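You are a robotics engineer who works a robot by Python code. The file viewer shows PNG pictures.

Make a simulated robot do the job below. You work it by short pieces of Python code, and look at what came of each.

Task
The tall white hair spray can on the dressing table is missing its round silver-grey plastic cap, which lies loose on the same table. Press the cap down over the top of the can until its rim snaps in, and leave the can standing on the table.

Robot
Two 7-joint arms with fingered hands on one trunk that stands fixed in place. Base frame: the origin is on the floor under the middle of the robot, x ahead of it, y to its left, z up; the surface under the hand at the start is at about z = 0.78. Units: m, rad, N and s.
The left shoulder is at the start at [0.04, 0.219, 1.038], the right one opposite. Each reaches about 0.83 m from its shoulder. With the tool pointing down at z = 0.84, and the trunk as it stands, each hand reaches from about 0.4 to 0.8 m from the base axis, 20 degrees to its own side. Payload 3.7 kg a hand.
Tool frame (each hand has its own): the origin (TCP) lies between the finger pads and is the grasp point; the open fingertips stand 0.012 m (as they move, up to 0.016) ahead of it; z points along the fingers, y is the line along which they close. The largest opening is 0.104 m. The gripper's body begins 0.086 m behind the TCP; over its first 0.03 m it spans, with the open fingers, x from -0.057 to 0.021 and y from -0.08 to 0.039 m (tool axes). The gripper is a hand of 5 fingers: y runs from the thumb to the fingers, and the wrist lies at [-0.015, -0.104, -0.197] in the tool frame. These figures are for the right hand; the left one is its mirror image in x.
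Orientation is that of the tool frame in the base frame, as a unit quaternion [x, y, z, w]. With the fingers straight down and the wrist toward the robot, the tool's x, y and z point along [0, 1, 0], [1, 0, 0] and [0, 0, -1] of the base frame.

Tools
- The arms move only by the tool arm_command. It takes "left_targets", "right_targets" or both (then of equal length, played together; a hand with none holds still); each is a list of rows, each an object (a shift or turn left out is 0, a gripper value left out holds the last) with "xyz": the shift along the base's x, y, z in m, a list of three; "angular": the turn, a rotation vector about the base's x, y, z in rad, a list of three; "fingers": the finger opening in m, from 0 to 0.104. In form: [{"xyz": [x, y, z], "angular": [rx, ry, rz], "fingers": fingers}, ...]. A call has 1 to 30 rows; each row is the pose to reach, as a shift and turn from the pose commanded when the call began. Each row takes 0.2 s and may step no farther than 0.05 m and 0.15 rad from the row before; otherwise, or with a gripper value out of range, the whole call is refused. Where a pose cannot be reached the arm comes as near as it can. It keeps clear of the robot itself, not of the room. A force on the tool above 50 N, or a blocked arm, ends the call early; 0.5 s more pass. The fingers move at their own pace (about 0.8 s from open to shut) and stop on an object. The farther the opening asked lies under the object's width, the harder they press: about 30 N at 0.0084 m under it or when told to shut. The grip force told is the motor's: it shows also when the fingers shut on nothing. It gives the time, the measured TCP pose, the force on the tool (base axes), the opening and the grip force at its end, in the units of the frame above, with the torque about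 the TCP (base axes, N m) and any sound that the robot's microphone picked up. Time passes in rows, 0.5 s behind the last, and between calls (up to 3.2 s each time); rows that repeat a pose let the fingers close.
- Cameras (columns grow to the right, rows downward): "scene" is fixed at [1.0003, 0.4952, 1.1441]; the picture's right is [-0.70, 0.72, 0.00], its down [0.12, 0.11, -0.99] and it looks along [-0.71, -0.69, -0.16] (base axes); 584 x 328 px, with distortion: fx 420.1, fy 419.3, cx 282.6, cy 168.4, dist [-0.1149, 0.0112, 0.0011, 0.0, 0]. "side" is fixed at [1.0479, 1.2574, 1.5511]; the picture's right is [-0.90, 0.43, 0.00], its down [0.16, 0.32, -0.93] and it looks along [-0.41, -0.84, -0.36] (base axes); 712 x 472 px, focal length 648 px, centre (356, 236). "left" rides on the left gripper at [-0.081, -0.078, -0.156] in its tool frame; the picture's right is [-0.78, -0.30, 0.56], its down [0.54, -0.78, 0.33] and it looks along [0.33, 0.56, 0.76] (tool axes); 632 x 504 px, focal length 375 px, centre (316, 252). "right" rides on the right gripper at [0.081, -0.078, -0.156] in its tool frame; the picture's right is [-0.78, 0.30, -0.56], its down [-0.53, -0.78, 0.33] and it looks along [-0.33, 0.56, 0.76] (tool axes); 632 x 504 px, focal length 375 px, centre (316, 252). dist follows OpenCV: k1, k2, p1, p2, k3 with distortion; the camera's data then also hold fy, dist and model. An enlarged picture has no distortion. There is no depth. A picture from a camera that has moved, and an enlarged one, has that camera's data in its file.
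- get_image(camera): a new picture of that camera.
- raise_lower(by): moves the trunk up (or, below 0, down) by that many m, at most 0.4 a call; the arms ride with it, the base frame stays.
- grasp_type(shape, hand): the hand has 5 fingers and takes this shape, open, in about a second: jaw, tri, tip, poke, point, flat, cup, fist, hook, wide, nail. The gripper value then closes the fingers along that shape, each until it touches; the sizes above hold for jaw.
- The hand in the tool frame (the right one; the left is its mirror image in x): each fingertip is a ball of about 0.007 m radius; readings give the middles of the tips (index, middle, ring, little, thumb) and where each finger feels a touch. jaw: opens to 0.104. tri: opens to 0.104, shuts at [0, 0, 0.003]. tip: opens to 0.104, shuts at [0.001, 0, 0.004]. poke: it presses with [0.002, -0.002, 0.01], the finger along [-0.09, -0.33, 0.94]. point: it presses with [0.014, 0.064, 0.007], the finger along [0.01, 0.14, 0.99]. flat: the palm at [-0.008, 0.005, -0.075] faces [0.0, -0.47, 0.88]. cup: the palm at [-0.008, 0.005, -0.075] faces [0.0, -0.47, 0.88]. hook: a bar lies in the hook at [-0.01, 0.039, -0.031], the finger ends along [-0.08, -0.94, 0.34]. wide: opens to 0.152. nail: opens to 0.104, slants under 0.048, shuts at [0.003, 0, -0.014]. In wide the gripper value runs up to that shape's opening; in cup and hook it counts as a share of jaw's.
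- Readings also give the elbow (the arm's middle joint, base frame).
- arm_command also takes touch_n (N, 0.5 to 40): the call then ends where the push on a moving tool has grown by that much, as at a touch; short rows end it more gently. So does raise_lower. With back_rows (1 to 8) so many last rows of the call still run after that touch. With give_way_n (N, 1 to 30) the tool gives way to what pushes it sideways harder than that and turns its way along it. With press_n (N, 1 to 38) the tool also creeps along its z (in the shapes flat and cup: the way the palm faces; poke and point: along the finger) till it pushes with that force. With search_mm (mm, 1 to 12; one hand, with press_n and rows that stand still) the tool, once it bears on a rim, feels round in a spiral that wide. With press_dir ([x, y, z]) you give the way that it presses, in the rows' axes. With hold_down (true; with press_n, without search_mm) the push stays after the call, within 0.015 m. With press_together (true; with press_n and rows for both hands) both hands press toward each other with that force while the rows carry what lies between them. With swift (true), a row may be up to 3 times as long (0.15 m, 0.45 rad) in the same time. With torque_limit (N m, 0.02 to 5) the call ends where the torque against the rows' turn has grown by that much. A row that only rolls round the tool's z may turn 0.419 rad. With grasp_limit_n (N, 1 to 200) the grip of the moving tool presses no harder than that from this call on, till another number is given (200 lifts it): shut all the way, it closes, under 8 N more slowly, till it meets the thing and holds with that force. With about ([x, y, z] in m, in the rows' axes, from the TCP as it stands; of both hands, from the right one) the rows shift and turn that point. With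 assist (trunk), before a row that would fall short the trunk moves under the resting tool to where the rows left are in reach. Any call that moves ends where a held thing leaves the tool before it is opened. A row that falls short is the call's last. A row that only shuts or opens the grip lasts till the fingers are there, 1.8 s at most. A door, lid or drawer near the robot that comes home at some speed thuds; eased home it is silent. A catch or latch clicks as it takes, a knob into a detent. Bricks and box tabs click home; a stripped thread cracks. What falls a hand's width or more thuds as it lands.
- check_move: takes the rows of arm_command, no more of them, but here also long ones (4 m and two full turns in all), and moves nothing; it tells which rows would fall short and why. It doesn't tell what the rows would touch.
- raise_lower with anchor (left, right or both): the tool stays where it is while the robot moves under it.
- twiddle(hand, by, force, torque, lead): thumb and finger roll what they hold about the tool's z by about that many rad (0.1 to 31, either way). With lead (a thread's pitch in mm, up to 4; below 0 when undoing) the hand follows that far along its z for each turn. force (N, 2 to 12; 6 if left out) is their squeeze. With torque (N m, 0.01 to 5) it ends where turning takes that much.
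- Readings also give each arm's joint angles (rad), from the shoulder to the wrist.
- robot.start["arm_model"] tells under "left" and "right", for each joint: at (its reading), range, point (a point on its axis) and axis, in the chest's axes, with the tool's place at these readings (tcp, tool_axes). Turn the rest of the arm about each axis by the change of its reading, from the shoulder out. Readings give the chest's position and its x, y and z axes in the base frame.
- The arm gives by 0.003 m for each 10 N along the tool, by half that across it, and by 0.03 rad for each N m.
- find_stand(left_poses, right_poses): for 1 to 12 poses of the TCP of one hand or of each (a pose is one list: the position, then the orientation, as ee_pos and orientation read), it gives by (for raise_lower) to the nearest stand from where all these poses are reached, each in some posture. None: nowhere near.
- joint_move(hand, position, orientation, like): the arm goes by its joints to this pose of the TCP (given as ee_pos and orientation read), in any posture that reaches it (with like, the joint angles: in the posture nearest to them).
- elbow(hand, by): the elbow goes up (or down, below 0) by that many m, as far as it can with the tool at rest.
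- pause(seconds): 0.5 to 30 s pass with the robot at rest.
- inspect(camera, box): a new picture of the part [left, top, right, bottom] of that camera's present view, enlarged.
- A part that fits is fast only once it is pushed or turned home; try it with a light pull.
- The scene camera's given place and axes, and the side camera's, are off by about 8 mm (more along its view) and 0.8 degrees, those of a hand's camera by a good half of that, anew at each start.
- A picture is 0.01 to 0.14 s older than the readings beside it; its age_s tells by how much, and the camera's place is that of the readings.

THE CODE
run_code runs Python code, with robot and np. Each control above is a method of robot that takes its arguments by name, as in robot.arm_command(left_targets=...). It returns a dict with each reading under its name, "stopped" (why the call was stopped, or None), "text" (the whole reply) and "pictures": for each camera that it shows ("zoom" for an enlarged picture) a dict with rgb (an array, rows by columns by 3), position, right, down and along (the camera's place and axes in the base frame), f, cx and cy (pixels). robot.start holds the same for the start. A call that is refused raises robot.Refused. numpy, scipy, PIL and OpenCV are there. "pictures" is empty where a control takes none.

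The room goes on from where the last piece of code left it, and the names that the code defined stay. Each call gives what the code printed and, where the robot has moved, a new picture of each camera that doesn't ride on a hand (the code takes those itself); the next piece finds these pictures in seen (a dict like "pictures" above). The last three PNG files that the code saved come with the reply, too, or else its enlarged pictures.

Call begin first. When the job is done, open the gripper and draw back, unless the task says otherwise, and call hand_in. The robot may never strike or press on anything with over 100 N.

Request:
begin()

```text
The code runs in /workdir/runs/start0.
t: 0.0
left_ee_pos: [0.5416, 0.2311, 1.1249]
left_orientation: [0.706, 0.708, -0.001, -0.001]
left_contact_force: [-0.3, -0.2, 0.0]
left_ft_torque: [0.02, 0.02, -0.04]
left_gripper_width: 0.1034
left_gripper_force: 0.1
left_shape: jaw
left_fingertips: [[-0.0057, 0.0583, 0.0026], [0.0113, 0.0598, 0.0035], [0.0287, 0.0604, 0.0006], [0.0437, 0.0574, -0.0183], [-0.0002, -0.0589, 0.002]]
left_joint angles: [1.702, 0.545, -0.709, 1.424, 0.998, -2.012, 0.555]
left_elbow: [0.3132, 0.3711, 1.0913]
right_ee_pos: [0.5615, -0.1802, 1.148]
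right_orientation: [0.706, 0.708, -0.001, -0.001]
right_contact_force: [1.0, -0.2, -0.2]
right_ft_torque: [0.01, -0.02, -0.03]
right_gripper_width: 0.1038
right_gripper_force: 0.1
right_shape: jaw
right_fingertips: [[0.0063, 0.0574, 0.0035], [-0.0107, 0.0594, 0.0045], [-0.0274, 0.0587, -0.0002], [-0.0426, 0.057, -0.0192], [0.0001, -0.0588, 0.002]]
right_joint angles: [1.984, 0.517, -1.159, 1.258, -1.861, 1.78, -2.473]
right_elbow: [0.2961, -0.3596, 1.1577]
trunk travel left (down, up): [-0.275, 0.196]
chest position: [0.0017, 0.0003, 1.0392]
chest axes: [[1.0, 0.0004, -0.0023], [-0.0004, 1.0, -0.0002], [0.0023, 0.0002, 1.0]]
at 0 s; pictures: scene, side
```

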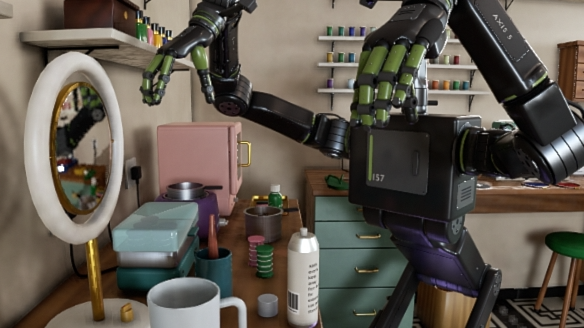

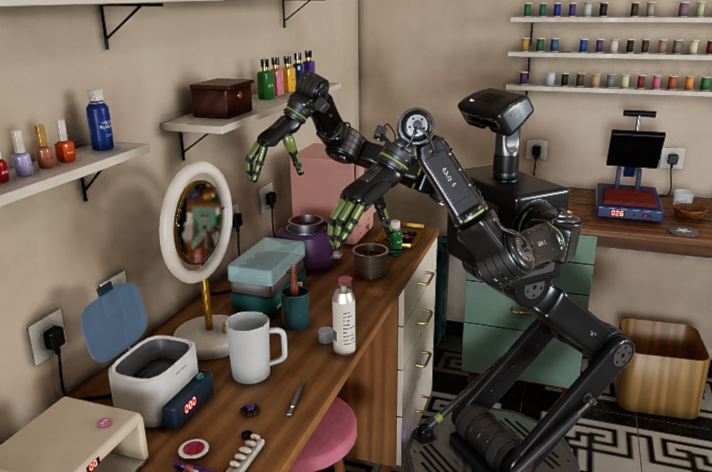

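```python
from PIL import Image
import numpy as np
def save(p,name): Image.fromarray(np.asarray(p['rgb']).astype(np.uint8)).save(name)
print(robot.start.keys())
for k,v in robot.start['pictures'].items(): print(k,{a:b for a,b in v.items() if a!='rgb'})
r=robot.inspect(camera='scene',box=[230,215,350,328]); z1=r['pictures']['zoom']; save(z1,'z1.png'); print({a:b for a,b in z1.items() if a!='rgb'}, z1['rgb'].shape)
r=robot.inspect(camera='side',box=[290,260,400,370]); z2=r['pictures']['zoom']; save(z2,'z2.png'); print({a:b for a,b in z2.items() if a!='rgb'}, z2['rgb'].shape)
r=robot.get_image(camera='left'); l0=r['pictures']['left']; save(l0,'l0.png'); print({a:b for a,b in l0.items() if a!='rgb'})
print(r['text'])
```

```text
dict_keys(['stopped', 'text', 't', 'left_ee_pos', 'left_orientation', 'left_contact_force', 'left_ft_torque', 'left_gripper_width', 'left_gripper_force', 'left_shape', 'left_fingertips', 'left_joint angles', 'left_elbow', 'right_ee_pos', 'right_orientation', 'right_contact_force', 'right_ft_torque', 'right_gripper_width', 'right_gripper_force', 'right_shape', 'right_fingertips', 'right_joint angles', 'right_elbow', 'trunk travel left (down, up)', 'chest position', 'chest axes', 'pictures', 'arm_model'])
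scene {'position': array([1.0003, 0.4952, 1.1441]), 'right': array([-0.6986,  0.7155,  0.    ]), 'down': array([ 0.1157,  0.113 , -0.9868]), 'along': array([-0.7061, -0.6894, -0.1617]), 'f': 420.1, 'cx': 282.6, 'cy': 168.4, 'fy': 419.3, 'dist': array([-0.1149,  0.0112,  0.0011,  0.    ,  0.    ]), 'model': 'radial', 'age_s': 0.02}
right {'position': array([ 0.4833, -0.1008,  1.3034]), 'right': array([ 0.2967, -0.7751,  0.558 ]), 'down': array([-0.7771, -0.5355, -0.3306]), 'along': array([ 0.5551, -0.3354, -0.7612]), 'f': 375.1, 'cx': 316.0, 'cy': 252.0, 'age_s': 0.046}
left {'position': array([0.4635, 0.149 , 1.2819]), 'right': array([-0.2948, -0.7779, -0.5551]), 'down': array([-0.7792,  0.5319, -0.3316]), 'along': array([ 0.5532,  0.3348, -0.7629]), 'f': 375.1, 'cx': 316.0, 'cy': 252.0, 'age_s': 0.022}
side {'position': array([1.0479, 1.2574, 1.5511]), 'right': array([-0.9006,  0.4347,  0.    ]), 'down': array([ 0.1555,  0.3222, -0.9338]), 'along': array([-0.4059, -0.841 , -0.3578]), 'f': 648.4, 'cx': 356.0, 'cy': 236.0, 'age_s': 0.019}
{'position': array([1.0003, 0.4952, 1.1441]), 'right': array([-0.6986,  0.7155,  0.    ]), 'down': array([ 0.1157,  0.113 , -0.9868]), 'along': array([-0.7061, -0.6894, -0.1617]), 'f': 1183.1, 'cx': 270.6, 'cy': -131.7, 'age_s': 0.02} (327, 584, 3)
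{'position': array([1.0479, 1.2574, 1.5511]), 'right': array([-0.9006,  0.4347,  0.    ]), 'down': array([ 0.1555,  0.3222, -0.9338]), 'along': array([-0.4059, -0.841 , -0.3578]), 'f': 2782.2, 'cx': 403.2, 'cy': -103.0, 'age_s': 0.019} (472, 712, 3)
{'position': array([0.4635, 0.149 , 1.2819]), 'right': array([-0.2948, -0.7779, -0.5551]), 'down': array([-0.7792,  0.5319, -0.3316]), 'along': array([ 0.5532,  0.3348, -0.7629]), 'f': 375.1, 'cx': 316.0, 'cy': 252.0, 'age_s': 0.022}
taken
at 0 s; pictures: z1.png, z2.png, l0.png
```

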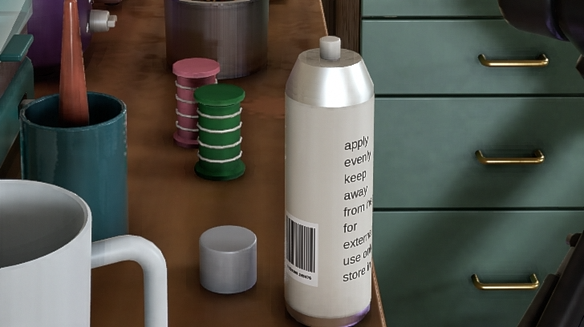

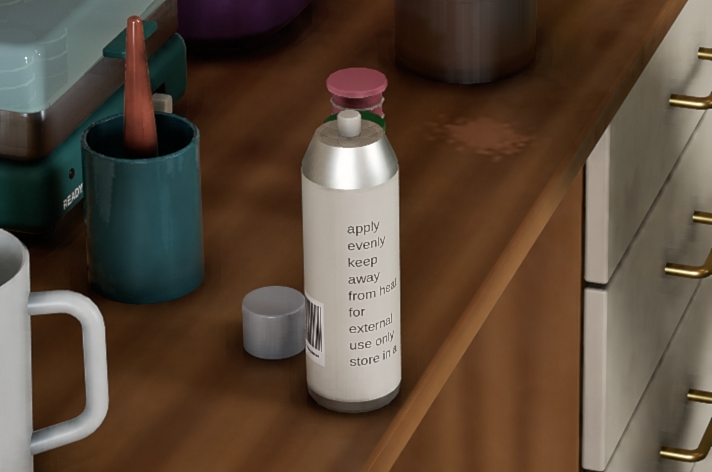

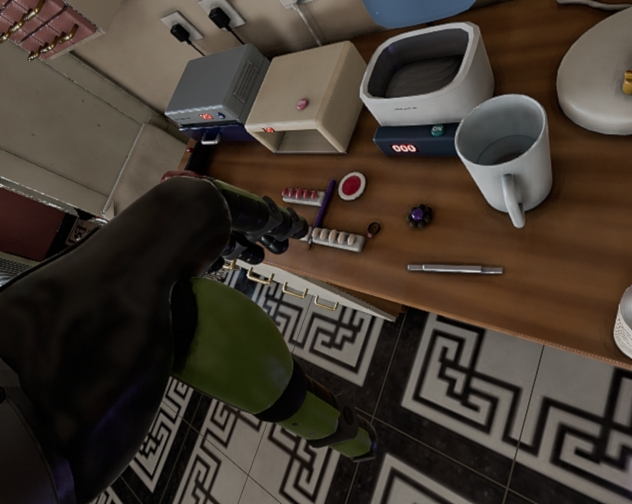

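```python
def ray(p,u,v):
    d=p['along']+p['right']*(u-p['cx'])/p['f']+p['down']*(v-p['cy'])/p.get('fy',p['f'])
    return np.array(p['position']),d/np.linalg.norm(d)
def tri(*rs):
    A=np.zeros((3,3));b=np.zeros(3)
    for o,d in rs:
        M=np.eye(3)-np.outer(d,d);A+=M;b+=M@o
    x=np.linalg.solve(A,b)
    return x,[round(float(np.linalg.norm(np.cross(x-o,d))),4) for o,d in rs]
def proj(p,X):
    d=np.array(X)-p['position'];z=d@p['along']
    return np.array([p['cx']+p['f']*(d@p['right'])/z,p['cy']+p.get('fy',p['f'])*(d@p['down'])/z])
def onz(p,u,v,z):
    o,d=ray(p,u,v);return o+d*(z-o[2])/d[2]
np.set_printoptions(precision=4,suppress=True)
print('nozzle top',tri(ray(z1,330,39),ray(z2,349,114)))
print('cap top',tri(ray(z1,228,238),ray(z2,274,301)))
print('can top',tri(ray(z1,330,58),ray(z2,350,131)))
print('pink',tri(ray(z1,196,66),ray(z2,357,80)))
r=robot.get_image(camera='right'); r0=r['pictures']['right']; save(r0,'r0.png')
print(robot.start['arm_model'])
```

```text
nozzle top (array([0.5029, 0.0603, 0.9312]), [0.0048, 0.0048])
cap top (array([ 0.5143, -0.0157,  0.7852]), [0.0047, 0.0047])
can top (array([0.5013, 0.0586, 0.9196]), [0.0042, 0.0042])
pink (array([ 0.3858, -0.1853,  0.8267]), [0.0062, 0.0062])
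{'left': {'at': [1.70135, 0.54454, -0.70791, 1.42506, 0.99833, -2.01324, 0.55432], 'range': [[-1.15192, 2.96706], [-0.40143, 2.56563], [-2.56563, 2.56563], [0.03491, 2.51327], [-2.86234, 2.86234], [-2.00713, 2.00713], [-3.00197, 3.00197]], 'point': [[0.0376, 0.1504, 0.0007], [0.0376, 0.219, 0.0007], [0.1183, 0.2683, 0.0115], [0.3112, 0.3722, 0.0526], [0.3605, 0.3395, 0.128], [0.4309, 0.2449, 0.2884], [0.4642, 0.2449, 0.2446]], 'axis': [[0.0, -1.0, -0.0002], [-0.1325, -0.0002, 0.9912], [-0.8478, -0.5181, -0.1134], [0.4763, -0.6497, -0.5925], [-0.3539, 0.4752, -0.8055], [-0.4186, -0.8507, -0.3179], [-0.6043, -0.0004, 0.7968]], 'slides': [False, False, False, False, False, False, False], 'tcp': [0.536, 0.2299, 0.0915], 'tool_axes': [[-0.0008, 1.0, -0.0002], [1.0, 0.0008, 0.0031], [0.0031, -0.0002, -1.0]]}, 'right': {'at': [1.98392, 0.51697, -1.15925, 1.25803, -1.85965, 1.78024, -2.47383], 'range': [[-1.15192, 2.96706], [-0.40143, 2.56563], [-2.56563, 2.56563], [0.03491, 2.51327], [-2.86234, 2.86234], [-2.00713, 2.00713], [-3.00197, 3.00197]], 'point': [[0.0376, -0.1508, 0.0007], [0.0376, -0.2193, 0.0006], [0.1133, -0.2663, 0.034], [0.295, -0.3602, 0.1229], [0.3541, -0.3177, 0.1852], [0.4507, -0.197, 0.3107], [0.484, -0.197, 0.2669]], 'axis': [[0.0, -1.0, -0.0002], [0.4035, 0.0002, -0.915], [0.7954, -0.4943, 0.3507], [-0.5507, -0.3479, 0.7587], [0.4855, 0.6059, 0.6302], [-0.494, 0.7849, -0.3741], [0.6046, 0.0009, -0.7965]], 'slides': [False, False, False, False, False, False, False], 'tcp': [0.5558, -0.1819, 0.1138], 'tool_axes': [[-0.0009, 1.0, 0.0004], [1.0, 0.0009, 0.0035], [0.0035, 0.0004, -1.0]]}}
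at 0 s; pictures: r0.png
```

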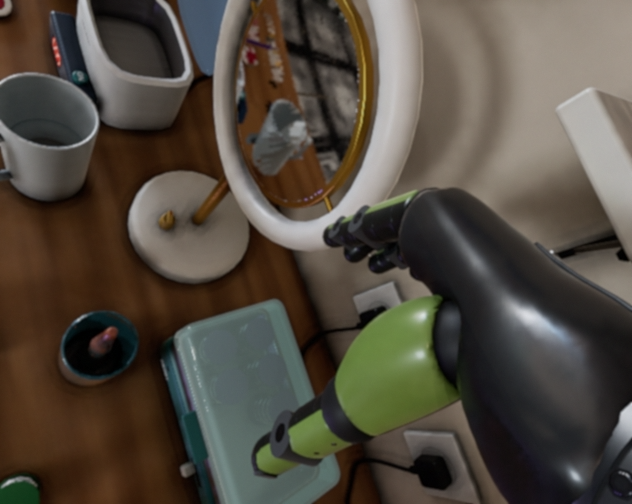

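```python
from scipy.spatial.transform import Rotation as R
for z in (0.77,0.78,0.79):
    print(z,'cap bottom',onz(z1,228,281,z),onz(z2,274,344,z),'can bottom',onz(z1,328,308,z),onz(z2,353,392,z))
def lin(dx=(0,0,0),ang=(0,0,0),fingers=None,n=None,step=0.03,astep=0.1):
    dx=np.array(dx,float);ang=np.array(ang,float)
    if n is None: n=max(1,int(np.ceil(max(np.linalg.norm(dx)/step,np.linalg.norm(ang)/astep))))
    rows=[]
    for i in range(1,n+1):
        d={'xyz':list(map(float,dx*i/n)),'angular':list(map(float,ang*i/n))}
        if fingers is not None: d['fingers']=float(fingers)
        rows.append(d)
    return rows
rows=lin((-0.09,-0.10,0),(0,0,-0.3))
print(robot.check_move(left_targets=rows)['text'])
```

```text
0.77 cap bottom [ 0.5266 -0.0045  0.77  ] [0.5263 0.0124 0.77  ] can bottom [0.5069 0.0615 0.77  ] [0.5082 0.0774 0.77  ]
0.78 cap bottom [0.5393 0.0089 0.78  ] [0.533  0.0284 0.78  ] can bottom [0.5201 0.0731 0.78  ] [0.5152 0.0925 0.78  ]
0.79 cap bottom [0.5519 0.0222 0.79  ] [0.5397 0.0443 0.79  ] can bottom [0.5333 0.0846 0.79  ] [0.5221 0.1076 0.79  ]
every row is in reach
left fingertips at the last pose, as now bent (base frame): [[0.504, 0.107, 1.124], [0.51, 0.123, 1.123], [0.516, 0.139, 1.127], [0.517, 0.154, 1.146], [0.394, 0.148, 1.125]]
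at 0 s; pictures: scene, side
```

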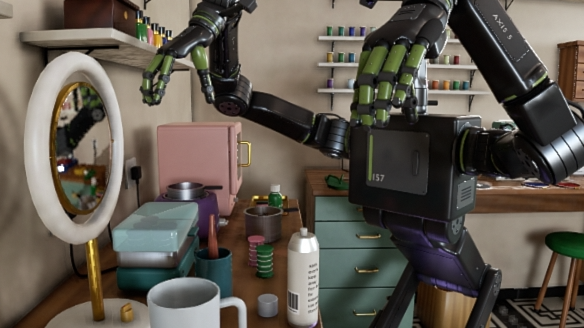

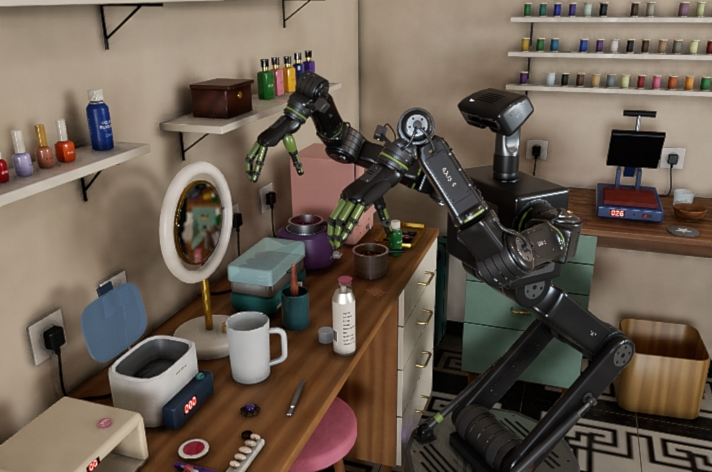

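```python
r=robot.arm_command(left_targets=rows); print(r['text'])
l1=robot.get_image(camera='left')['pictures']['left']; save(l1,'l1.png')
```

```text
t: 2.1
left_ee_pos: [0.4496, 0.1298, 1.1278]
left_orientation: [0.804, 0.595, 0.001, 0.002]
left_contact_force: [0.7, -0.3, -0.1]
left_ft_torque: [-0.01, 0.01, 0.01]
left_gripper_width: 0.1034
left_gripper_force: 0.0
left_shape: jaw
left_fingertips: [[-0.0057, 0.0583, 0.0026], [0.0113, 0.0598, 0.0035], [0.0287, 0.0604, 0.0006], [0.0437, 0.0574, -0.0183], [-0.0002, -0.0589, 0.002]]
left_joint angles: [1.936, 0.641, -1.045, 1.735, 1.506, -1.806, 0.798]
left_elbow: [0.2832, 0.393, 1.1424]
right_ee_pos: [0.5614, -0.1805, 1.1481]
right_orientation: [0.706, 0.708, -0.001, -0.001]
right_contact_force: [-0.5, -0.3, 1.0]
right_ft_torque: [0.0, 0.0, -0.01]
right_gripper_width: 0.1038
right_gripper_force: 0.1
right_shape: jaw
right_fingertips: [[0.0063, 0.0574, 0.0035], [-0.0107, 0.0594, 0.0045], [-0.0274, 0.0587, -0.0002], [-0.0426, 0.057, -0.0192], [0.0001, -0.0588, 0.002]]
right_joint angles: [1.983, 0.517, -1.159, 1.255, -1.859, 1.78, -2.475]
right_elbow: [0.2961, -0.3596, 1.1577]
left joints allow a turn about the tool's z of: [1.92, -2.094]
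trunk travel left (down, up): [-0.275, 0.196]
chest position: [0.0013, 0.0002, 1.0394]
chest axes: [[1.0, 0.0, -0.002], [0.0, 1.0, 0.0], [0.002, 0.0, 1.0]]
at 2 s; pictures: scene, side, l1.png
```

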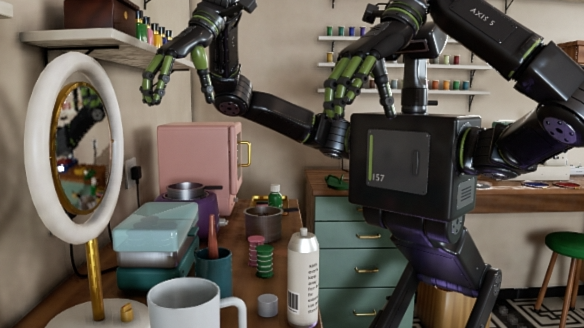

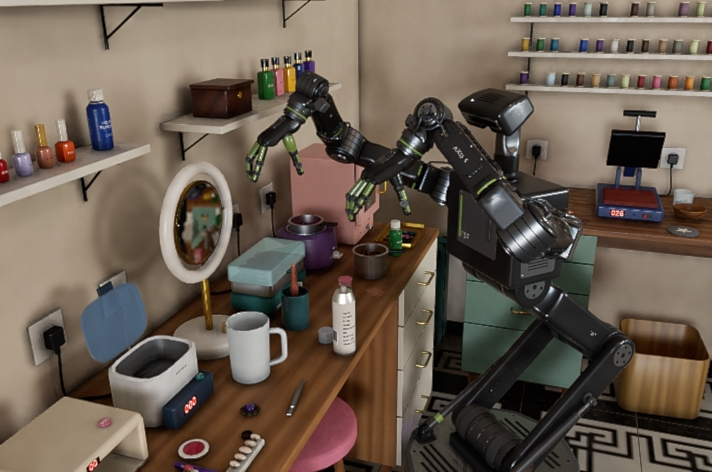

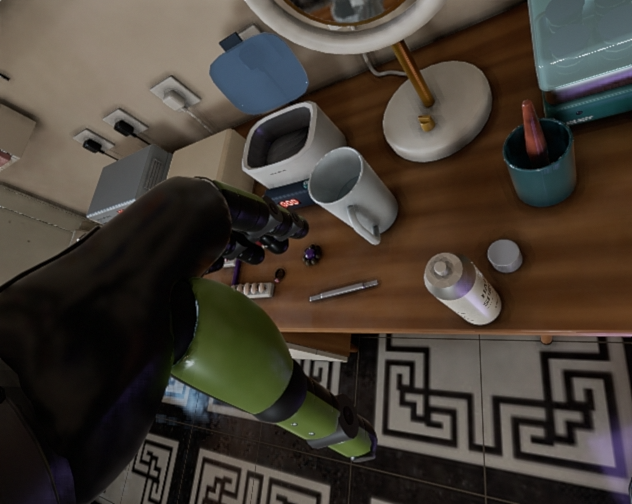

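```python
z3=robot.inspect(camera='left',box=[410,225,540,335])['pictures']['zoom']; save(z3,'z3.png'); print({a:b for a,b in z3.items() if a!='rgb'})
```

```text
{'position': array([0.3514, 0.0762, 1.2814]), 'right': array([-0.5087, -0.6557, -0.5579]), 'down': array([-0.5848,  0.7388, -0.3351]), 'along': array([ 0.6319,  0.1558, -0.7592]), 'f': 1718.7, 'cx': -412.5, 'cy': 123.7, 'age_s': 0.027}
at 2 s; pictures: z3.png
```

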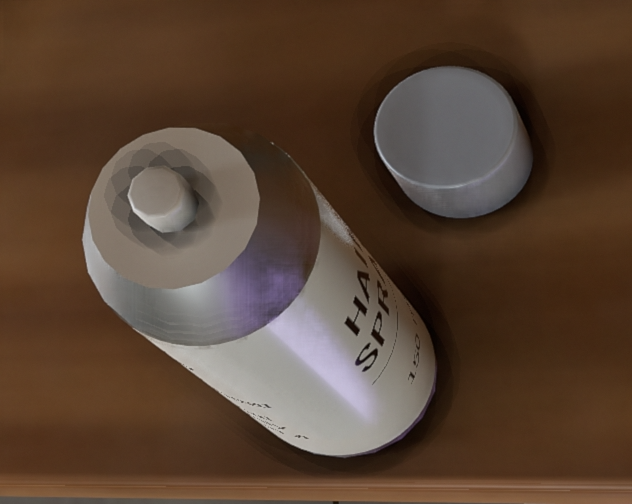

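```python
for name,a,b,c in [('nozzle',(330,39),(349,114),(156,193)),('cantop',(330,58),(350,131),(174,207)),('captop',(228,238),(274,301),(445,126))]:
    print(name,tri(ray(z1,*a),ray(z2,*b),ray(z3,*c)),tri(ray(z1,*a),ray(z3,*c)),tri(ray(z2,*b),ray(z3,*c)))
```

```text
nozzle (array([0.5084, 0.0658, 0.9347]), [0.0042, 0.0061, 0.0023]) (array([0.5096, 0.0645, 0.9381]), [0.0006, 0.0006]) (array([0.5085, 0.0669, 0.9317]), [0.0039, 0.0039])
cantop (array([0.5079, 0.0653, 0.9239]), [0.0036, 0.0058, 0.0026]) (array([0.5095, 0.0641, 0.9268]), [0.0004, 0.0004]) (array([0.5079, 0.0664, 0.9216]), [0.004, 0.004])
captop (array([ 0.525 , -0.0022,  0.7949]), [0.0044, 0.007, 0.0033]) (array([ 0.527 , -0.0033,  0.7991]), [0.0004, 0.0004]) (array([ 0.525 , -0.0012,  0.792 ]), [0.0049, 0.0049])
at 2 s; pictures: none, as the robot has not moved
```

```python
S=robot.start['pictures']
print('teal cup rim',tri(ray(z1,73,110),ray(l1,539,146)))
print('stick top',tri(ray(z2,134,17),ray(l1,527,101)))
print('mug rim',tri(ray(l0,502,132),ray(l1,336,176)))
print('green top',tri(ray(z1,220,93),ray(r0,14,492)))
print('pen',tri(ray(l0,502,271),ray(l1,378,283)), tri(ray(l0,408,268),ray(l1,310,299)))
state={}
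def upd(r):
    for k,v in r.items():
        if k not in('pictures','text'): state[k]=v
    return r
upd(r)
Rdown=R.from_matrix(np.array([[0,1,0],[1,0,0],[0,0,-1]]).T.astype(float))
def Rz(a): return R.from_rotvec([0,0,np.radians(a)])
def rows_to(hand,pos,rot,fingers=None,step=0.03,astep=0.1,n=None):
    p=np.array(state[hand+'_ee_pos']);q=R.from_quat(state[hand+'_orientation'])
    return lin(np.array(pos)-p,(rot*q.inv()).as_rotvec(),fingers,n,step,astep)
rotL=Rz(-60)*R.from_rotvec([0,-0.5,0])*Rdown
print(rotL.as_matrix())
rows=rows_to('left',(0.44,0.27,1.0),rotL)
print(len(rows),robot.check_move(left_targets=rows)['text'])
```

```text
teal cup rim (array([ 0.5613, -0.112 ,  0.8618]), [0.0019, 0.0019])
stick top (array([ 0.5622, -0.1091,  0.9308]), [0.0065, 0.0065])
mug rim (array([0.726 , 0.0609, 0.9085]), [0.0005, 0.0005])
green top (array([ 0.4244, -0.1189,  0.837 ]), [0.0006, 0.0006])
pen (array([0.6397, 0.1381, 0.7749]), [0.0008, 0.0008]) (array([0.7096, 0.2402, 0.7803]), [0.0004, 0.0004])
[[ 0.866   0.4388  0.2397]
 [ 0.5    -0.76   -0.4152]
 [-0.      0.4794 -0.8776]]
9 every row is in reach
left fingertips at the last pose, as now bent (base frame): [[0.461, 0.222, 1.024], [0.477, 0.229, 1.024], [0.491, 0.238, 1.028], [0.498, 0.256, 1.043], [0.415, 0.315, 0.969]]
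at 2 s; pictures: scene, side
```

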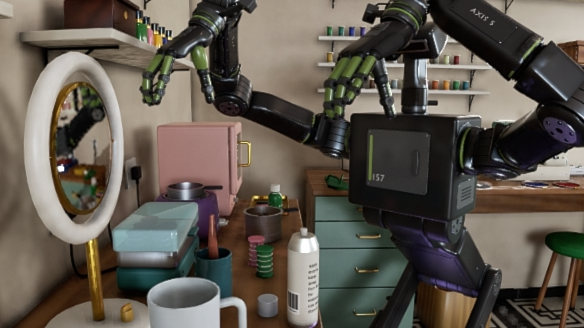

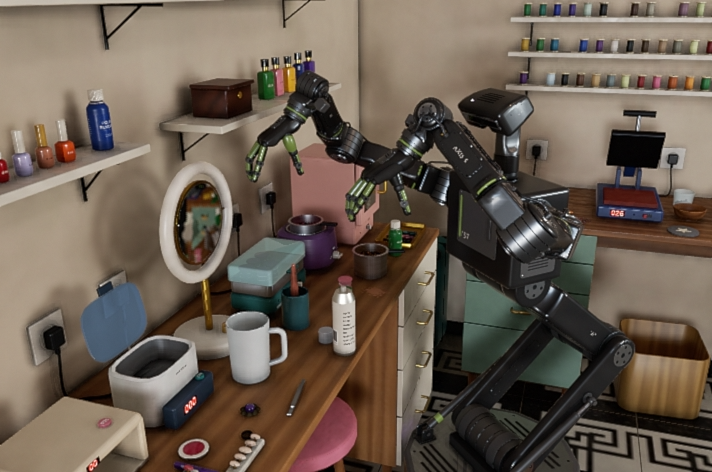

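```python
def camtool(p,pos,q):
    Rm=R.from_quat(q).as_matrix()
    return {k:(Rm.T@(p[k]-np.array(pos)) if k=='position' else Rm.T@p[k]) for k in('position','right','down','along')}
CT={'left':camtool(l0,robot.start['left_ee_pos'],robot.start['left_orientation']),'right':camtool(r0,robot.start['right_ee_pos'],robot.start['right_orientation'])}
print(CT)
def camat(hand,pos,rot):
    M=rot.as_matrix();c=CT[hand]
    return dict(position=np.array(pos)+M@c['position'],right=M@c['right'],down=M@c['down'],along=M@c['along'],f=375.1,cx=316,cy=252)
can=np.array([0.5095,0.0641,0.9268]);cap=np.array([0.527,-0.0033,0.7991])
for yaw,pitch,pos in [(-60,-0.5,(0.44,0.27,1.0)),(-50,-0.5,(0.44,0.25,1.0)),(-40,-0.5,(0.46,0.23,1.0)),(-50,-0.7,(0.46,0.23,0.98)),(-60,-0.7,(0.46,0.23,0.98))]:
    rot=Rz(yaw)*R.from_rotvec([0,pitch,0])*Rdown
    c=camat('left',pos,rot);print(yaw,pitch,c['position'],proj(c,can),proj(c,cap),can-c['position'])
    print(robot.check_move(left_targets=rows_to('left',pos,rot))['text'])
```

```text
{'left': {'position': array([-0.0819, -0.0788, -0.1568]), 'right': array([-0.7771, -0.2954,  0.5559]), 'down': array([ 0.5341, -0.7768,  0.3338]), 'along': array([0.3332, 0.5563, 0.7613])}, 'right': {'position': array([ 0.0796, -0.0784, -0.1552]), 'right': array([-0.7759,  0.2929, -0.5588]), 'down': array([-0.5333, -0.7777,  0.3328]), 'along': array([-0.337 ,  0.5563,  0.7596])}}
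-60 -0.5 [0.2969 0.354  1.0998] [394.5449 203.1961] [451.1121 244.0677] [ 0.2126 -0.2899 -0.173 ]
every row is in reach
left fingertips at the last pose, as now bent (base frame): [[0.461, 0.222, 1.024], [0.477, 0.229, 1.024], [0.491, 0.238, 1.028], [0.498, 0.256, 1.043], [0.415, 0.315, 0.969]]
-50 -0.5 [0.2845 0.3079 1.0998] [420.0994 200.1557] [484.5703 241.0427] [ 0.225  -0.2438 -0.173 ]
every row is in reach
left fingertips at the last pose, as now bent (base frame): [[0.469, 0.206, 1.024], [0.483, 0.216, 1.024], [0.496, 0.228, 1.028], [0.5, 0.246, 1.043], [0.408, 0.289, 0.969]]
-40 -0.5 [0.2968 0.26   1.0998] [462.2407 200.5579] [536.3567 243.5959] [ 0.2127 -0.1959 -0.173 ]
every row is in reach
left fingertips at the last pose, as now bent (base frame): [[0.497, 0.192, 1.024], [0.509, 0.204, 1.024], [0.519, 0.218, 1.028], [0.519, 0.237, 1.043], [0.421, 0.263, 0.969]]
-50 -0.7 [0.2936 0.3009 1.0492] [439.9586 226.7746] [519.3954 284.5611] [ 0.2159 -0.2368 -0.1224]
every row is in reach
left fingertips at the last pose, as now bent (base frame): [[0.486, 0.191, 1.014], [0.499, 0.201, 1.014], [0.511, 0.213, 1.018], [0.514, 0.234, 1.03], [0.432, 0.264, 0.94]]
-60 -0.7 [0.3085 0.3287 1.0492] [410.4241 240.8866] [481.3434 296.7692] [ 0.201  -0.2646 -0.1224]
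every row is in reach
left fingertips at the last pose, as now bent (base frame): [[0.478, 0.187, 1.014], [0.494, 0.194, 1.014], [0.508, 0.204, 1.018], [0.513, 0.224, 1.03], [0.438, 0.269, 0.94]]
at 2 s; pictures: scene, side
```

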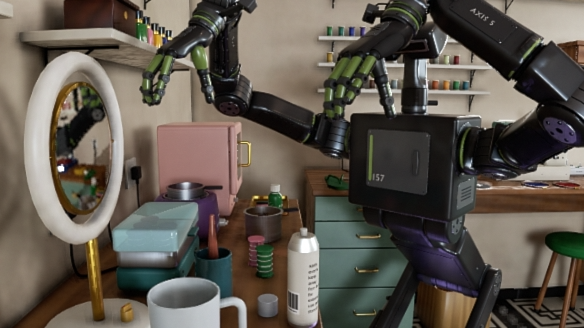

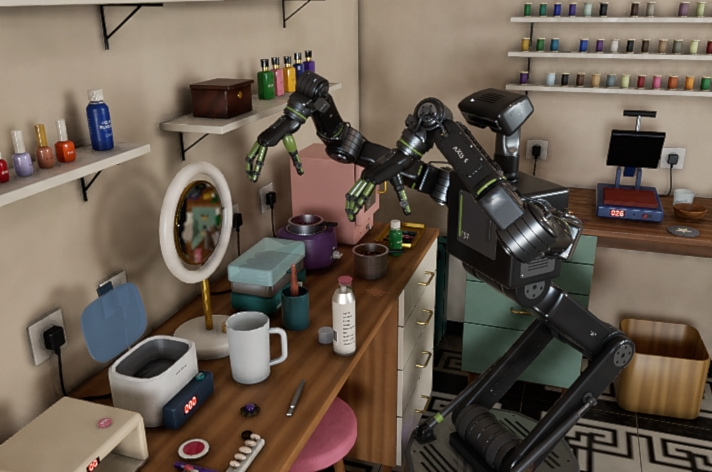

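```python
rotL=Rz(-50)*R.from_rotvec([0,-0.7,0])*Rdown
rows=rows_to('left',(0.45,0.24,0.96),rotL)
print(robot.check_move(left_targets=rows)['text'])
r=upd(robot.arm_command(left_targets=rows,touch_n=None) if False else robot.arm_command(left_targets=rows)); print(r['text'])
l2=robot.get_image(camera='left')['pictures']['left']; save(l2,'l2.png')
def zoom_at(cam,p,X,half,name=None):
    u,v=proj(p,X); H,W=p['rgb'].shape[:2]
    hw=half; hh=half*H/W
    u=min(max(u,hw),W-hw); v=min(max(v,hh),H-hh)
    z=robot.inspect(camera=cam,box=[int(round(u-hw)),int(round(v-hh)),int(round(u+hw)),int(round(v+hh))])['pictures']['zoom']
    if name: save(z,name)
    return z
z4=zoom_at('left',l2,can,52,'z4.png')
z5=zoom_at('left',l2,cap-[0,0,0.012],52,'z5.png')
```

```text
every row is in reach
left fingertips at the last pose, as now bent (base frame): [[0.476, 0.201, 0.994], [0.489, 0.211, 0.994], [0.501, 0.223, 0.998], [0.504, 0.244, 1.01], [0.422, 0.274, 0.92]]
t: 4.4
left_ee_pos: [0.4504, 0.2416, 0.9594]
left_orientation: [0.883, 0.321, 0.115, 0.322]
left_contact_force: [0.1, -0.2, 0.0]
left_ft_torque: [-0.01, 0.0, 0.01]
left_gripper_width: 0.1037
left_gripper_force: 0.1
left_shape: jaw
left_fingertips: [[-0.0057, 0.0583, 0.0026], [0.0113, 0.0598, 0.0035], [0.0287, 0.0604, 0.0006], [0.0437, 0.0574, -0.0183], [-0.0002, -0.0589, 0.002]]
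left_joint angles: [0.881, 1.553, -0.852, 2.077, 2.498, -0.435, -0.955]
left_elbow: [0.0634, 0.5382, 1.0383]
right_ee_pos: [0.5618, -0.1803, 1.1471]
right_orientation: [0.706, 0.708, -0.002, 0.0]
right_contact_force: [-0.1, -0.3, 0.5]
right_ft_torque: [0.0, 0.0, -0.01]
right_gripper_width: 0.1038
right_gripper_force: 0.1
right_shape: jaw
right_fingertips: [[0.0063, 0.0574, 0.0035], [-0.0107, 0.0594, 0.0045], [-0.0274, 0.0587, -0.0002], [-0.0426, 0.057, -0.0192], [0.0001, -0.0588, 0.002]]
right_joint angles: [1.983, 0.513, -1.161, 1.25, -1.861, 1.778, -2.478]
right_elbow: [0.301, -0.3597, 1.1605]
left joints allow a turn about the tool's z of: [2.967, -0.175]
trunk travel left (down, up): [-0.275, 0.196]
chest position: [0.0017, 0.0014, 1.0374]
chest axes: [[1.0, 0.0, -0.0012], [0.0, 1.0, -0.0012], [0.0012, 0.0012, 1.0]]
at 4 s; pictures: scene, side, l2.png, z4.png, z5.png
```

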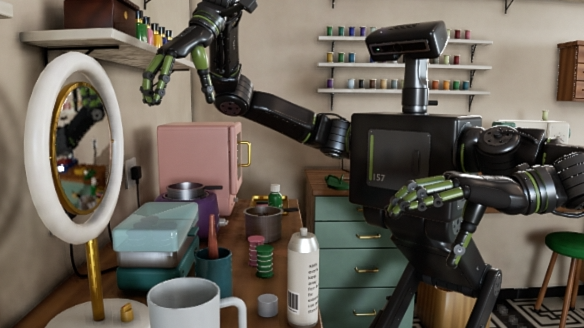

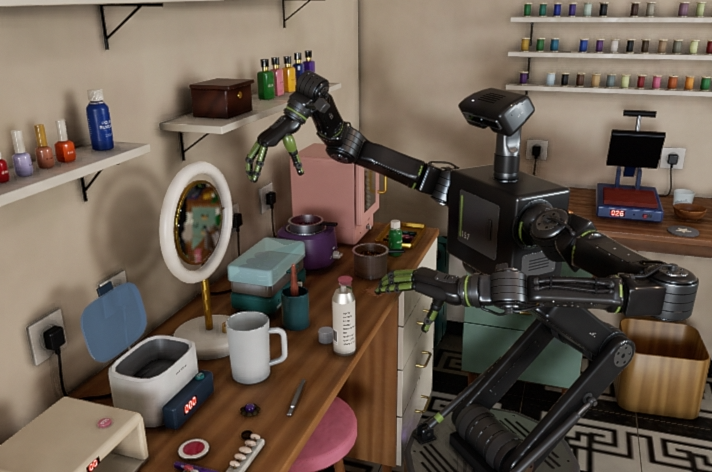

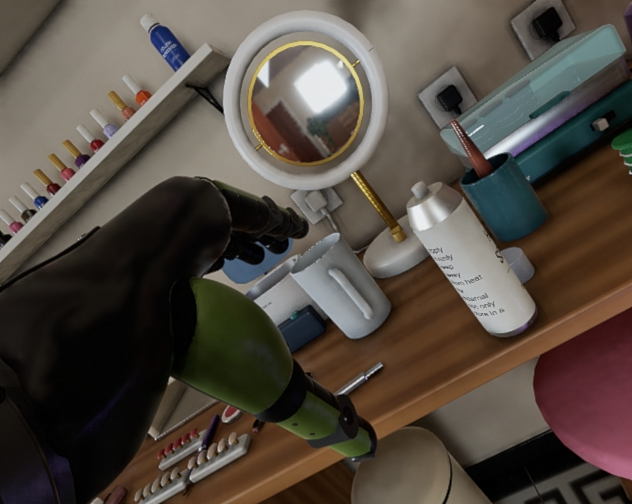

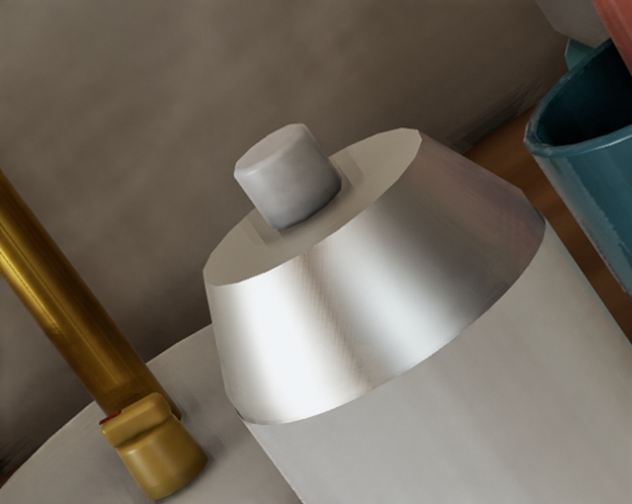

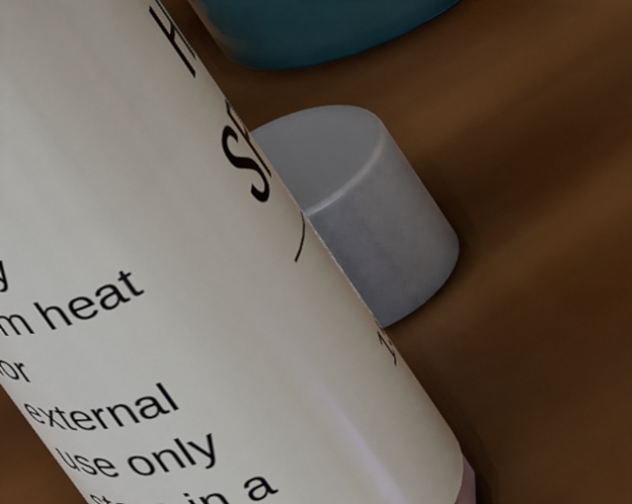

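```python
from scipy.optimize import least_squares
from PIL import ImageDraw
print('nozzle',tri(ray(z3,156,193),ray(z4,270,150)),tri(ray(z3,156,193),ray(z4,270,150),ray(z1,330,39)))
print('cantop',tri(ray(z3,174,207),ray(z4,311.5,201.5)),tri(ray(z3,174,207),ray(z4,311.5,201.5),ray(z1,330,58)))
def circ(c,rad,n=360):
    a=np.linspace(0,2*np.pi,n,endpoint=False);return np.array(c)+rad*np.c_[np.cos(a),np.sin(a),0*a]
def projs(p,Xs):
    d=np.array(Xs)-p['position'];z=d@p['along']
    return np.c_[p['cx']+p['f']*(d@p['right'])/z,p['cy']+p.get('fy',p['f'])*(d@p['down'])/z]
def fitc(obs,x0):
    def res(x):
        out=[]
        for p,pts in obs:
            for u,v in pts:
                X=onz(p,u,v,x[2]);out.append(np.hypot(X[0]-x[0],X[1]-x[1])-x[3])
        return np.array(out)
    s=least_squares(res,x0,x_scale=0.001);return s.x,np.abs(s.fun).max()
print('can top',fitc([(z3,[(180,127),(259,203),(165,288),(89,210),(113,153),(233,148),(232,262),(108,263)]),(z4,[(203,272),(420,131),(402,128),(222,286),(304,254),(375,203),(414,160),(230,228)])],[*can,0.018]))
print('cap top',fitc([(z3,[(450,66),(515,127),(440,187),(375,128),(395,86),(495,82),(492,170),(393,170)]),(z5,[(340,105),(290,114),(255,130),(381,135),(350,183),(310,212)])],[*cap,0.018]))
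print('cap bottom',fitc([(z3,[(532,160),(465,217),(510,200),(425,208)]),(z5,[(459,250),(440,287),(385,326),(415,308)])],[cap[0],cap[1],0.772,0.018]))
print('shoulder',fitc([(z3,[(319,230),(300,290),(260,328),(200,345),(140,335)]),(z4,[(545,228),(510,285),(430,350),(340,403),(270,424)])],[can[0],can[1],0.91,0.025]))
```

```text
nozzle (array([0.5056, 0.0649, 0.9447]), [0.0006, 0.0006]) (array([0.5084, 0.0634, 0.9407]), [0.0016, 0.0034, 0.0028])
cantop (array([0.5052, 0.0644, 0.9349]), [0.0006, 0.0006]) (array([0.5082, 0.063 , 0.93  ]), [0.0016, 0.0041, 0.0035])
can top (array([0.506 , 0.0646, 0.9341, 0.0178]), np.float64(0.0009464951409999013))
cap top (array([ 0.5234, -0.0015,  0.8077,  0.0173]), np.float64(0.0010258199106295725))
cap bottom (array([ 0.523 , -0.002 ,  0.7809,  0.0171]), np.float64(0.0011363950206202157))
shoulder (array([0.5061, 0.0647, 0.9149, 0.0251]), np.float64(0.0011011394892197837))
at 4 s; pictures: none, as the robot has not moved
```

```python
can=np.array([0.506,0.0646,0.9341]);cap=np.array([0.5234,-0.0016,0.8077])
print('mirror base',onz(l1,438,108,0.795), 'ring', tri(ray(l2,306,100),ray(S['side'],196,222)))
for yaw in (0,15,30,45):
    rot=Rz(yaw)*Rdown
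    poses=[[*p,*rot.as_quat()] for p in ([cap[0],cap[1],1.03],[cap[0],cap[1],0.80],[can[0],can[1],0.95],[can[0],can[1],1.03])]
    print(yaw,robot.find_stand(right_poses=[list(map(float,p)) for p in poses])['text'])
    p=np.array(state['right_ee_pos']);q=R.from_quat(state['right_orientation']);ang=list((rot*q.inv()).as_rotvec())
    rows=[{'xyz':list(np.array(x)-p),'angular':ang} for x in ([cap[0],cap[1],1.05],[cap[0],cap[1],0.80],[cap[0],cap[1],1.0],[can[0],can[1],1.0],[can[0],can[1],0.94])]
    print(robot.check_move(right_targets=rows)['text'])
```

```text
mirror base [ 0.7653 -0.1281  0.795 ] ring (array([ 0.7728, -0.1284,  1.0744]), [0.0132, 0.0132])
0 by: 0.0
every row is in reach
right fingertips at the last pose, as now bent (base frame): [[0.562, 0.069, 0.939], [0.563, 0.052, 0.938], [0.563, 0.035, 0.942], [0.561, 0.02, 0.961], [0.445, 0.063, 0.94]]
15 by: 0.0
every row is in reach
right fingertips at the last pose, as now bent (base frame): [[0.559, 0.084, 0.939], [0.564, 0.068, 0.938], [0.568, 0.051, 0.942], [0.57, 0.036, 0.961], [0.447, 0.048, 0.94]]
30 by: 0.0
every row is in reach
right fingertips at the last pose, as now bent (base frame): [[0.551, 0.097, 0.939], [0.561, 0.083, 0.938], [0.569, 0.068, 0.942], [0.575, 0.054, 0.961], [0.453, 0.034, 0.94]]
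45 by: 0.0
every row is in reach
right fingertips at the last pose, as now bent (base frame): [[0.541, 0.108, 0.939], [0.554, 0.097, 0.938], [0.566, 0.085, 0.942], [0.575, 0.073, 0.961], [0.462, 0.022, 0.94]]
at 4 s; pictures: scene, side
```

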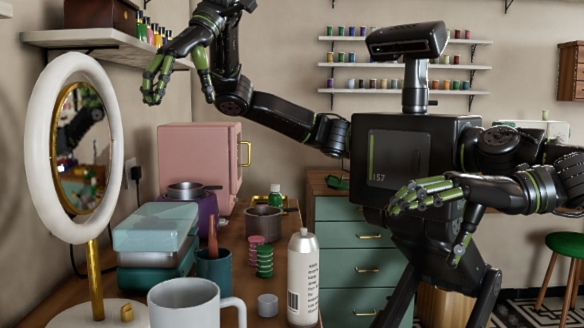

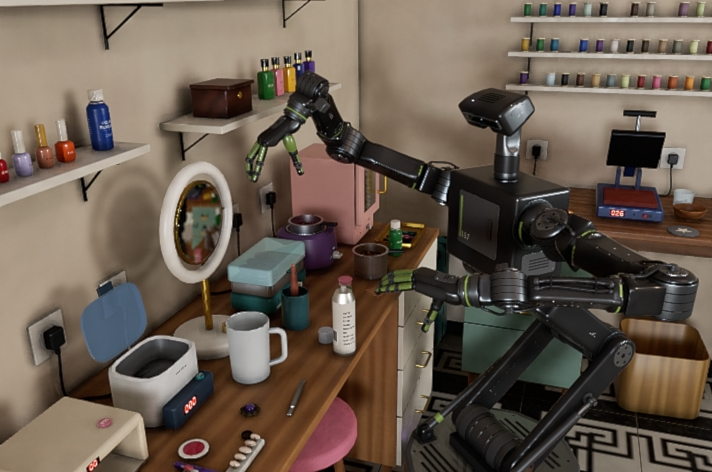

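```python
r=upd(robot.grasp_type(shape='tri',hand='right'))
rotR=Rz(30)*Rdown
r=upd(robot.arm_command(right_targets=rows_to('right',(cap[0],cap[1],1.03),rotR,fingers=0.06)))
print(r['text'])
r1=robot.get_image(camera='right')['pictures']['right']; save(r1,'r1.png')
l3=robot.get_image(camera='left')['pictures']['left']; save(l3,'l3.png')
print(proj(r1,cap),proj(r1,can))
```

```text
t: 8.0
left_ee_pos: [0.4515, 0.2419, 0.961]
left_orientation: [0.883, 0.321, 0.116, 0.321]
left_contact_force: [-0.3, 0.1, 0.2]
left_ft_torque: [0.0, -0.01, 0.05]
left_gripper_width: 0.1037
left_gripper_force: 0.0
left_shape: jaw
left_fingertips: [[-0.0057, 0.0583, 0.0026], [0.0113, 0.0598, 0.0035], [0.0287, 0.0604, 0.0006], [0.0437, 0.0574, -0.0183], [-0.0002, -0.0589, 0.002]]
left_joint angles: [0.885, 1.553, -0.85, 2.079, 2.491, -0.438, -0.948]
left_elbow: [0.0634, 0.5382, 1.0383]
right_ee_pos: [0.5214, -0.0018, 1.0333]
right_orientation: [0.503, 0.864, 0.002, -0.001]
right_contact_force: [-1.2, 0.5, -0.1]
right_ft_torque: [0.04, -0.02, 0.05]
right_gripper_width: 0.0605
right_gripper_force: 0.0
right_shape: tri
right_fingertips: [[0.0083, 0.0375, 0.003], [-0.0088, 0.0369, 0.0044], [-0.0248, -0.0072, -0.0557], [-0.0361, -0.0083, -0.0621], [0.0002, -0.0382, 0.0031]]
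right_joint angles: [1.747, 0.356, -1.176, 1.543, -1.822, 1.518, -2.485]
right_elbow: [0.3375, -0.3106, 1.0996]
right joints allow a turn about the tool's z of: [1.92, -0.349]
trunk travel left (down, up): [-0.275, 0.196]
chest position: [0.0016, 0.0018, 1.0374]
chest axes: [[1.0, 0.0, -0.0012], [0.0, 1.0, -0.0015], [0.0012, 0.0015, 1.0]]
[185.9382 366.3104] [165.8097 279.2073]
at 8 s; pictures: scene, side, r1.png, l3.png
```

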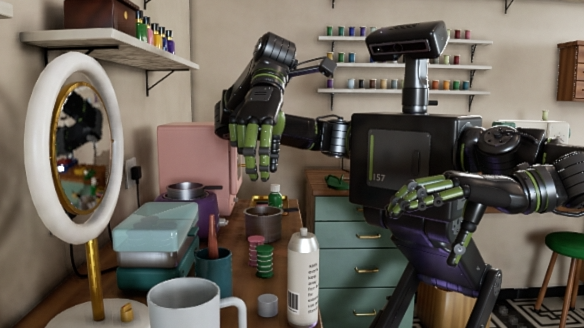

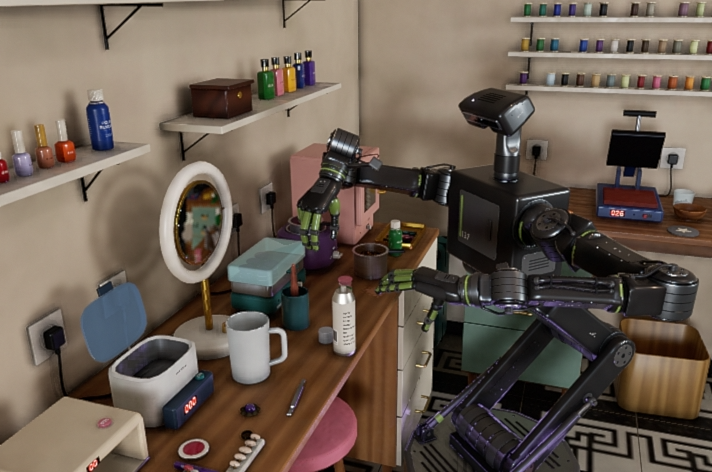

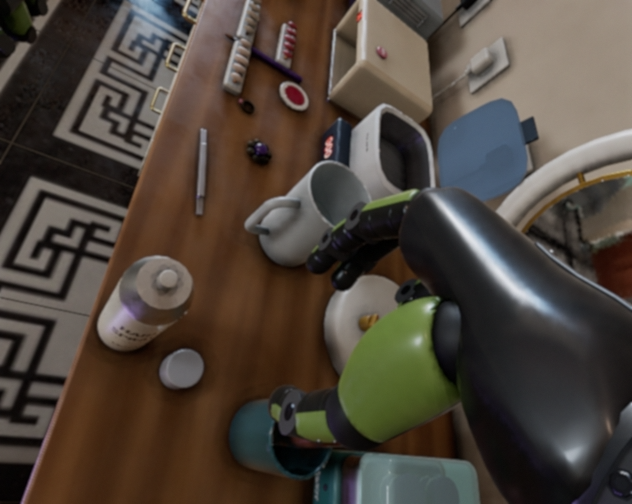

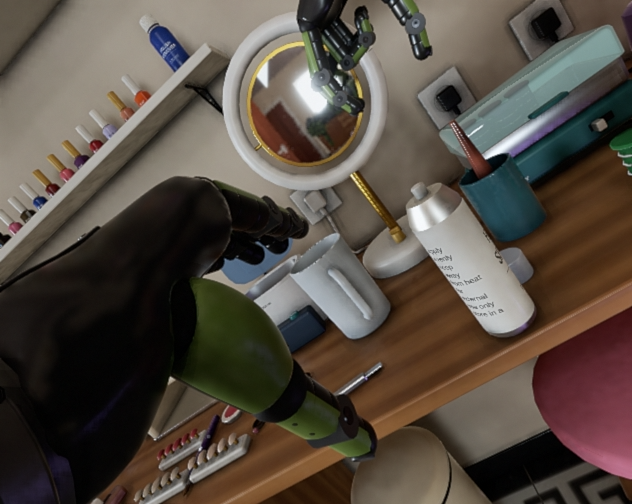

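```python
z6=zoom_at('right',r1,cap,52,'z6.png')
z7=zoom_at('right',r1,can,52,'z7.png')
print(proj(z6,cap),proj(z7,can))
```

```text
[315.6325 250.8208] [314.8071 250.2094]
at 8 s; pictures: z6.png, z7.png
```

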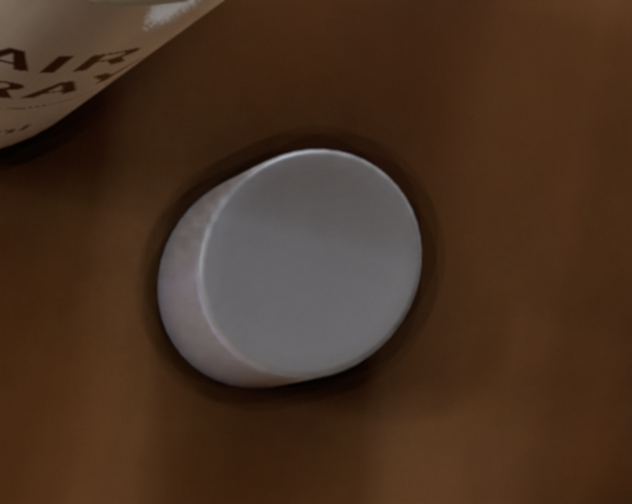

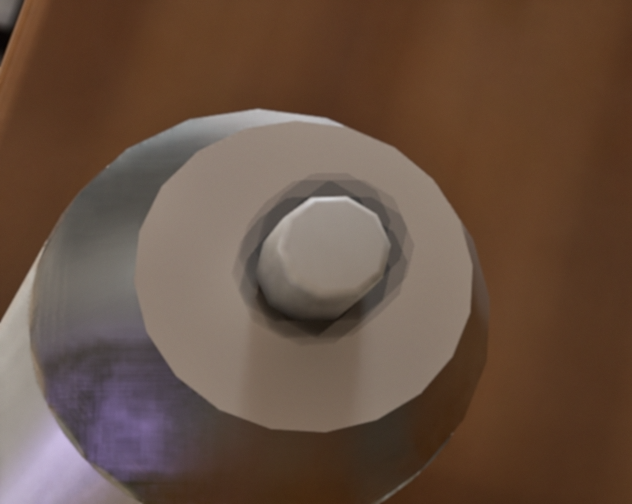

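```python
print(onz(z6,310,264,cap[2]),onz(z7,304,276,can[2]))
print(tri(ray(z6,310,264),ray(z3,445,126)),tri(ray(z7,304,276),ray(z3,174,207),ray(z4,311.5,201.5)))
r=upd(robot.arm_command(right_targets=rows_to('right',(0.5225,-0.002,0.86),rotR,step=0.015),touch_n=4))
def brief(r,h='right'):
    print(r['stopped'],{k[len(h)+1:]:v for k,v in r.items() if k.startswith(h) and k[len(h)+1:] in('ee_pos','orientation','contact_force','ft_torque','gripper_width','gripper_force','fingertips')})
    for l in r['text'].split('\n'):
        if not any(l.startswith(x) for x in('left_','right_','chest','trunk')) or 'touch' in l or 'feel' in l: print('  >',l)
brief(r)
r2=robot.get_image(camera='right')['pictures']['right']; save(r2,'r2.png')
z8=zoom_at('right',r2,cap,70,'z8.png')
l4=robot.get_image(camera='left')['pictures']['left']; save(l4,'l4.png')
print(proj(z8,cap))
```

```text
[ 0.5217 -0.0028  0.8077] [0.5035 0.0626 0.9341]
(array([ 0.5214, -0.0017,  0.8114]), [0.0011, 0.0011]) (array([0.5047, 0.0637, 0.9344]), [0.0017, 0.0014, 0.0003])
None {'ee_pos': [0.5229, -0.0033, 0.8583], 'orientation': [0.499, 0.866, 0.001, -0.001], 'contact_force': [-0.3, 0.6, -0.3], 'ft_torque': [0.0, 0.03, -0.01], 'gripper_width': 0.0605, 'gripper_force': 0.2, 'fingertips': [[0.0083, 0.0375, 0.003], [-0.0088, 0.0369, 0.0044], [-0.0248, -0.0072, -0.0557], [-0.0361, -0.0083, -0.0621], [0.0002, -0.0382, 0.0031]]}
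  > t: 15.4
  > right joints allow a turn about the tool's z of: [2.443, -0.349]
[315.8228 251.8919]
at 15 s; pictures: scene, side, r2.png, z8.png, l4.png
```

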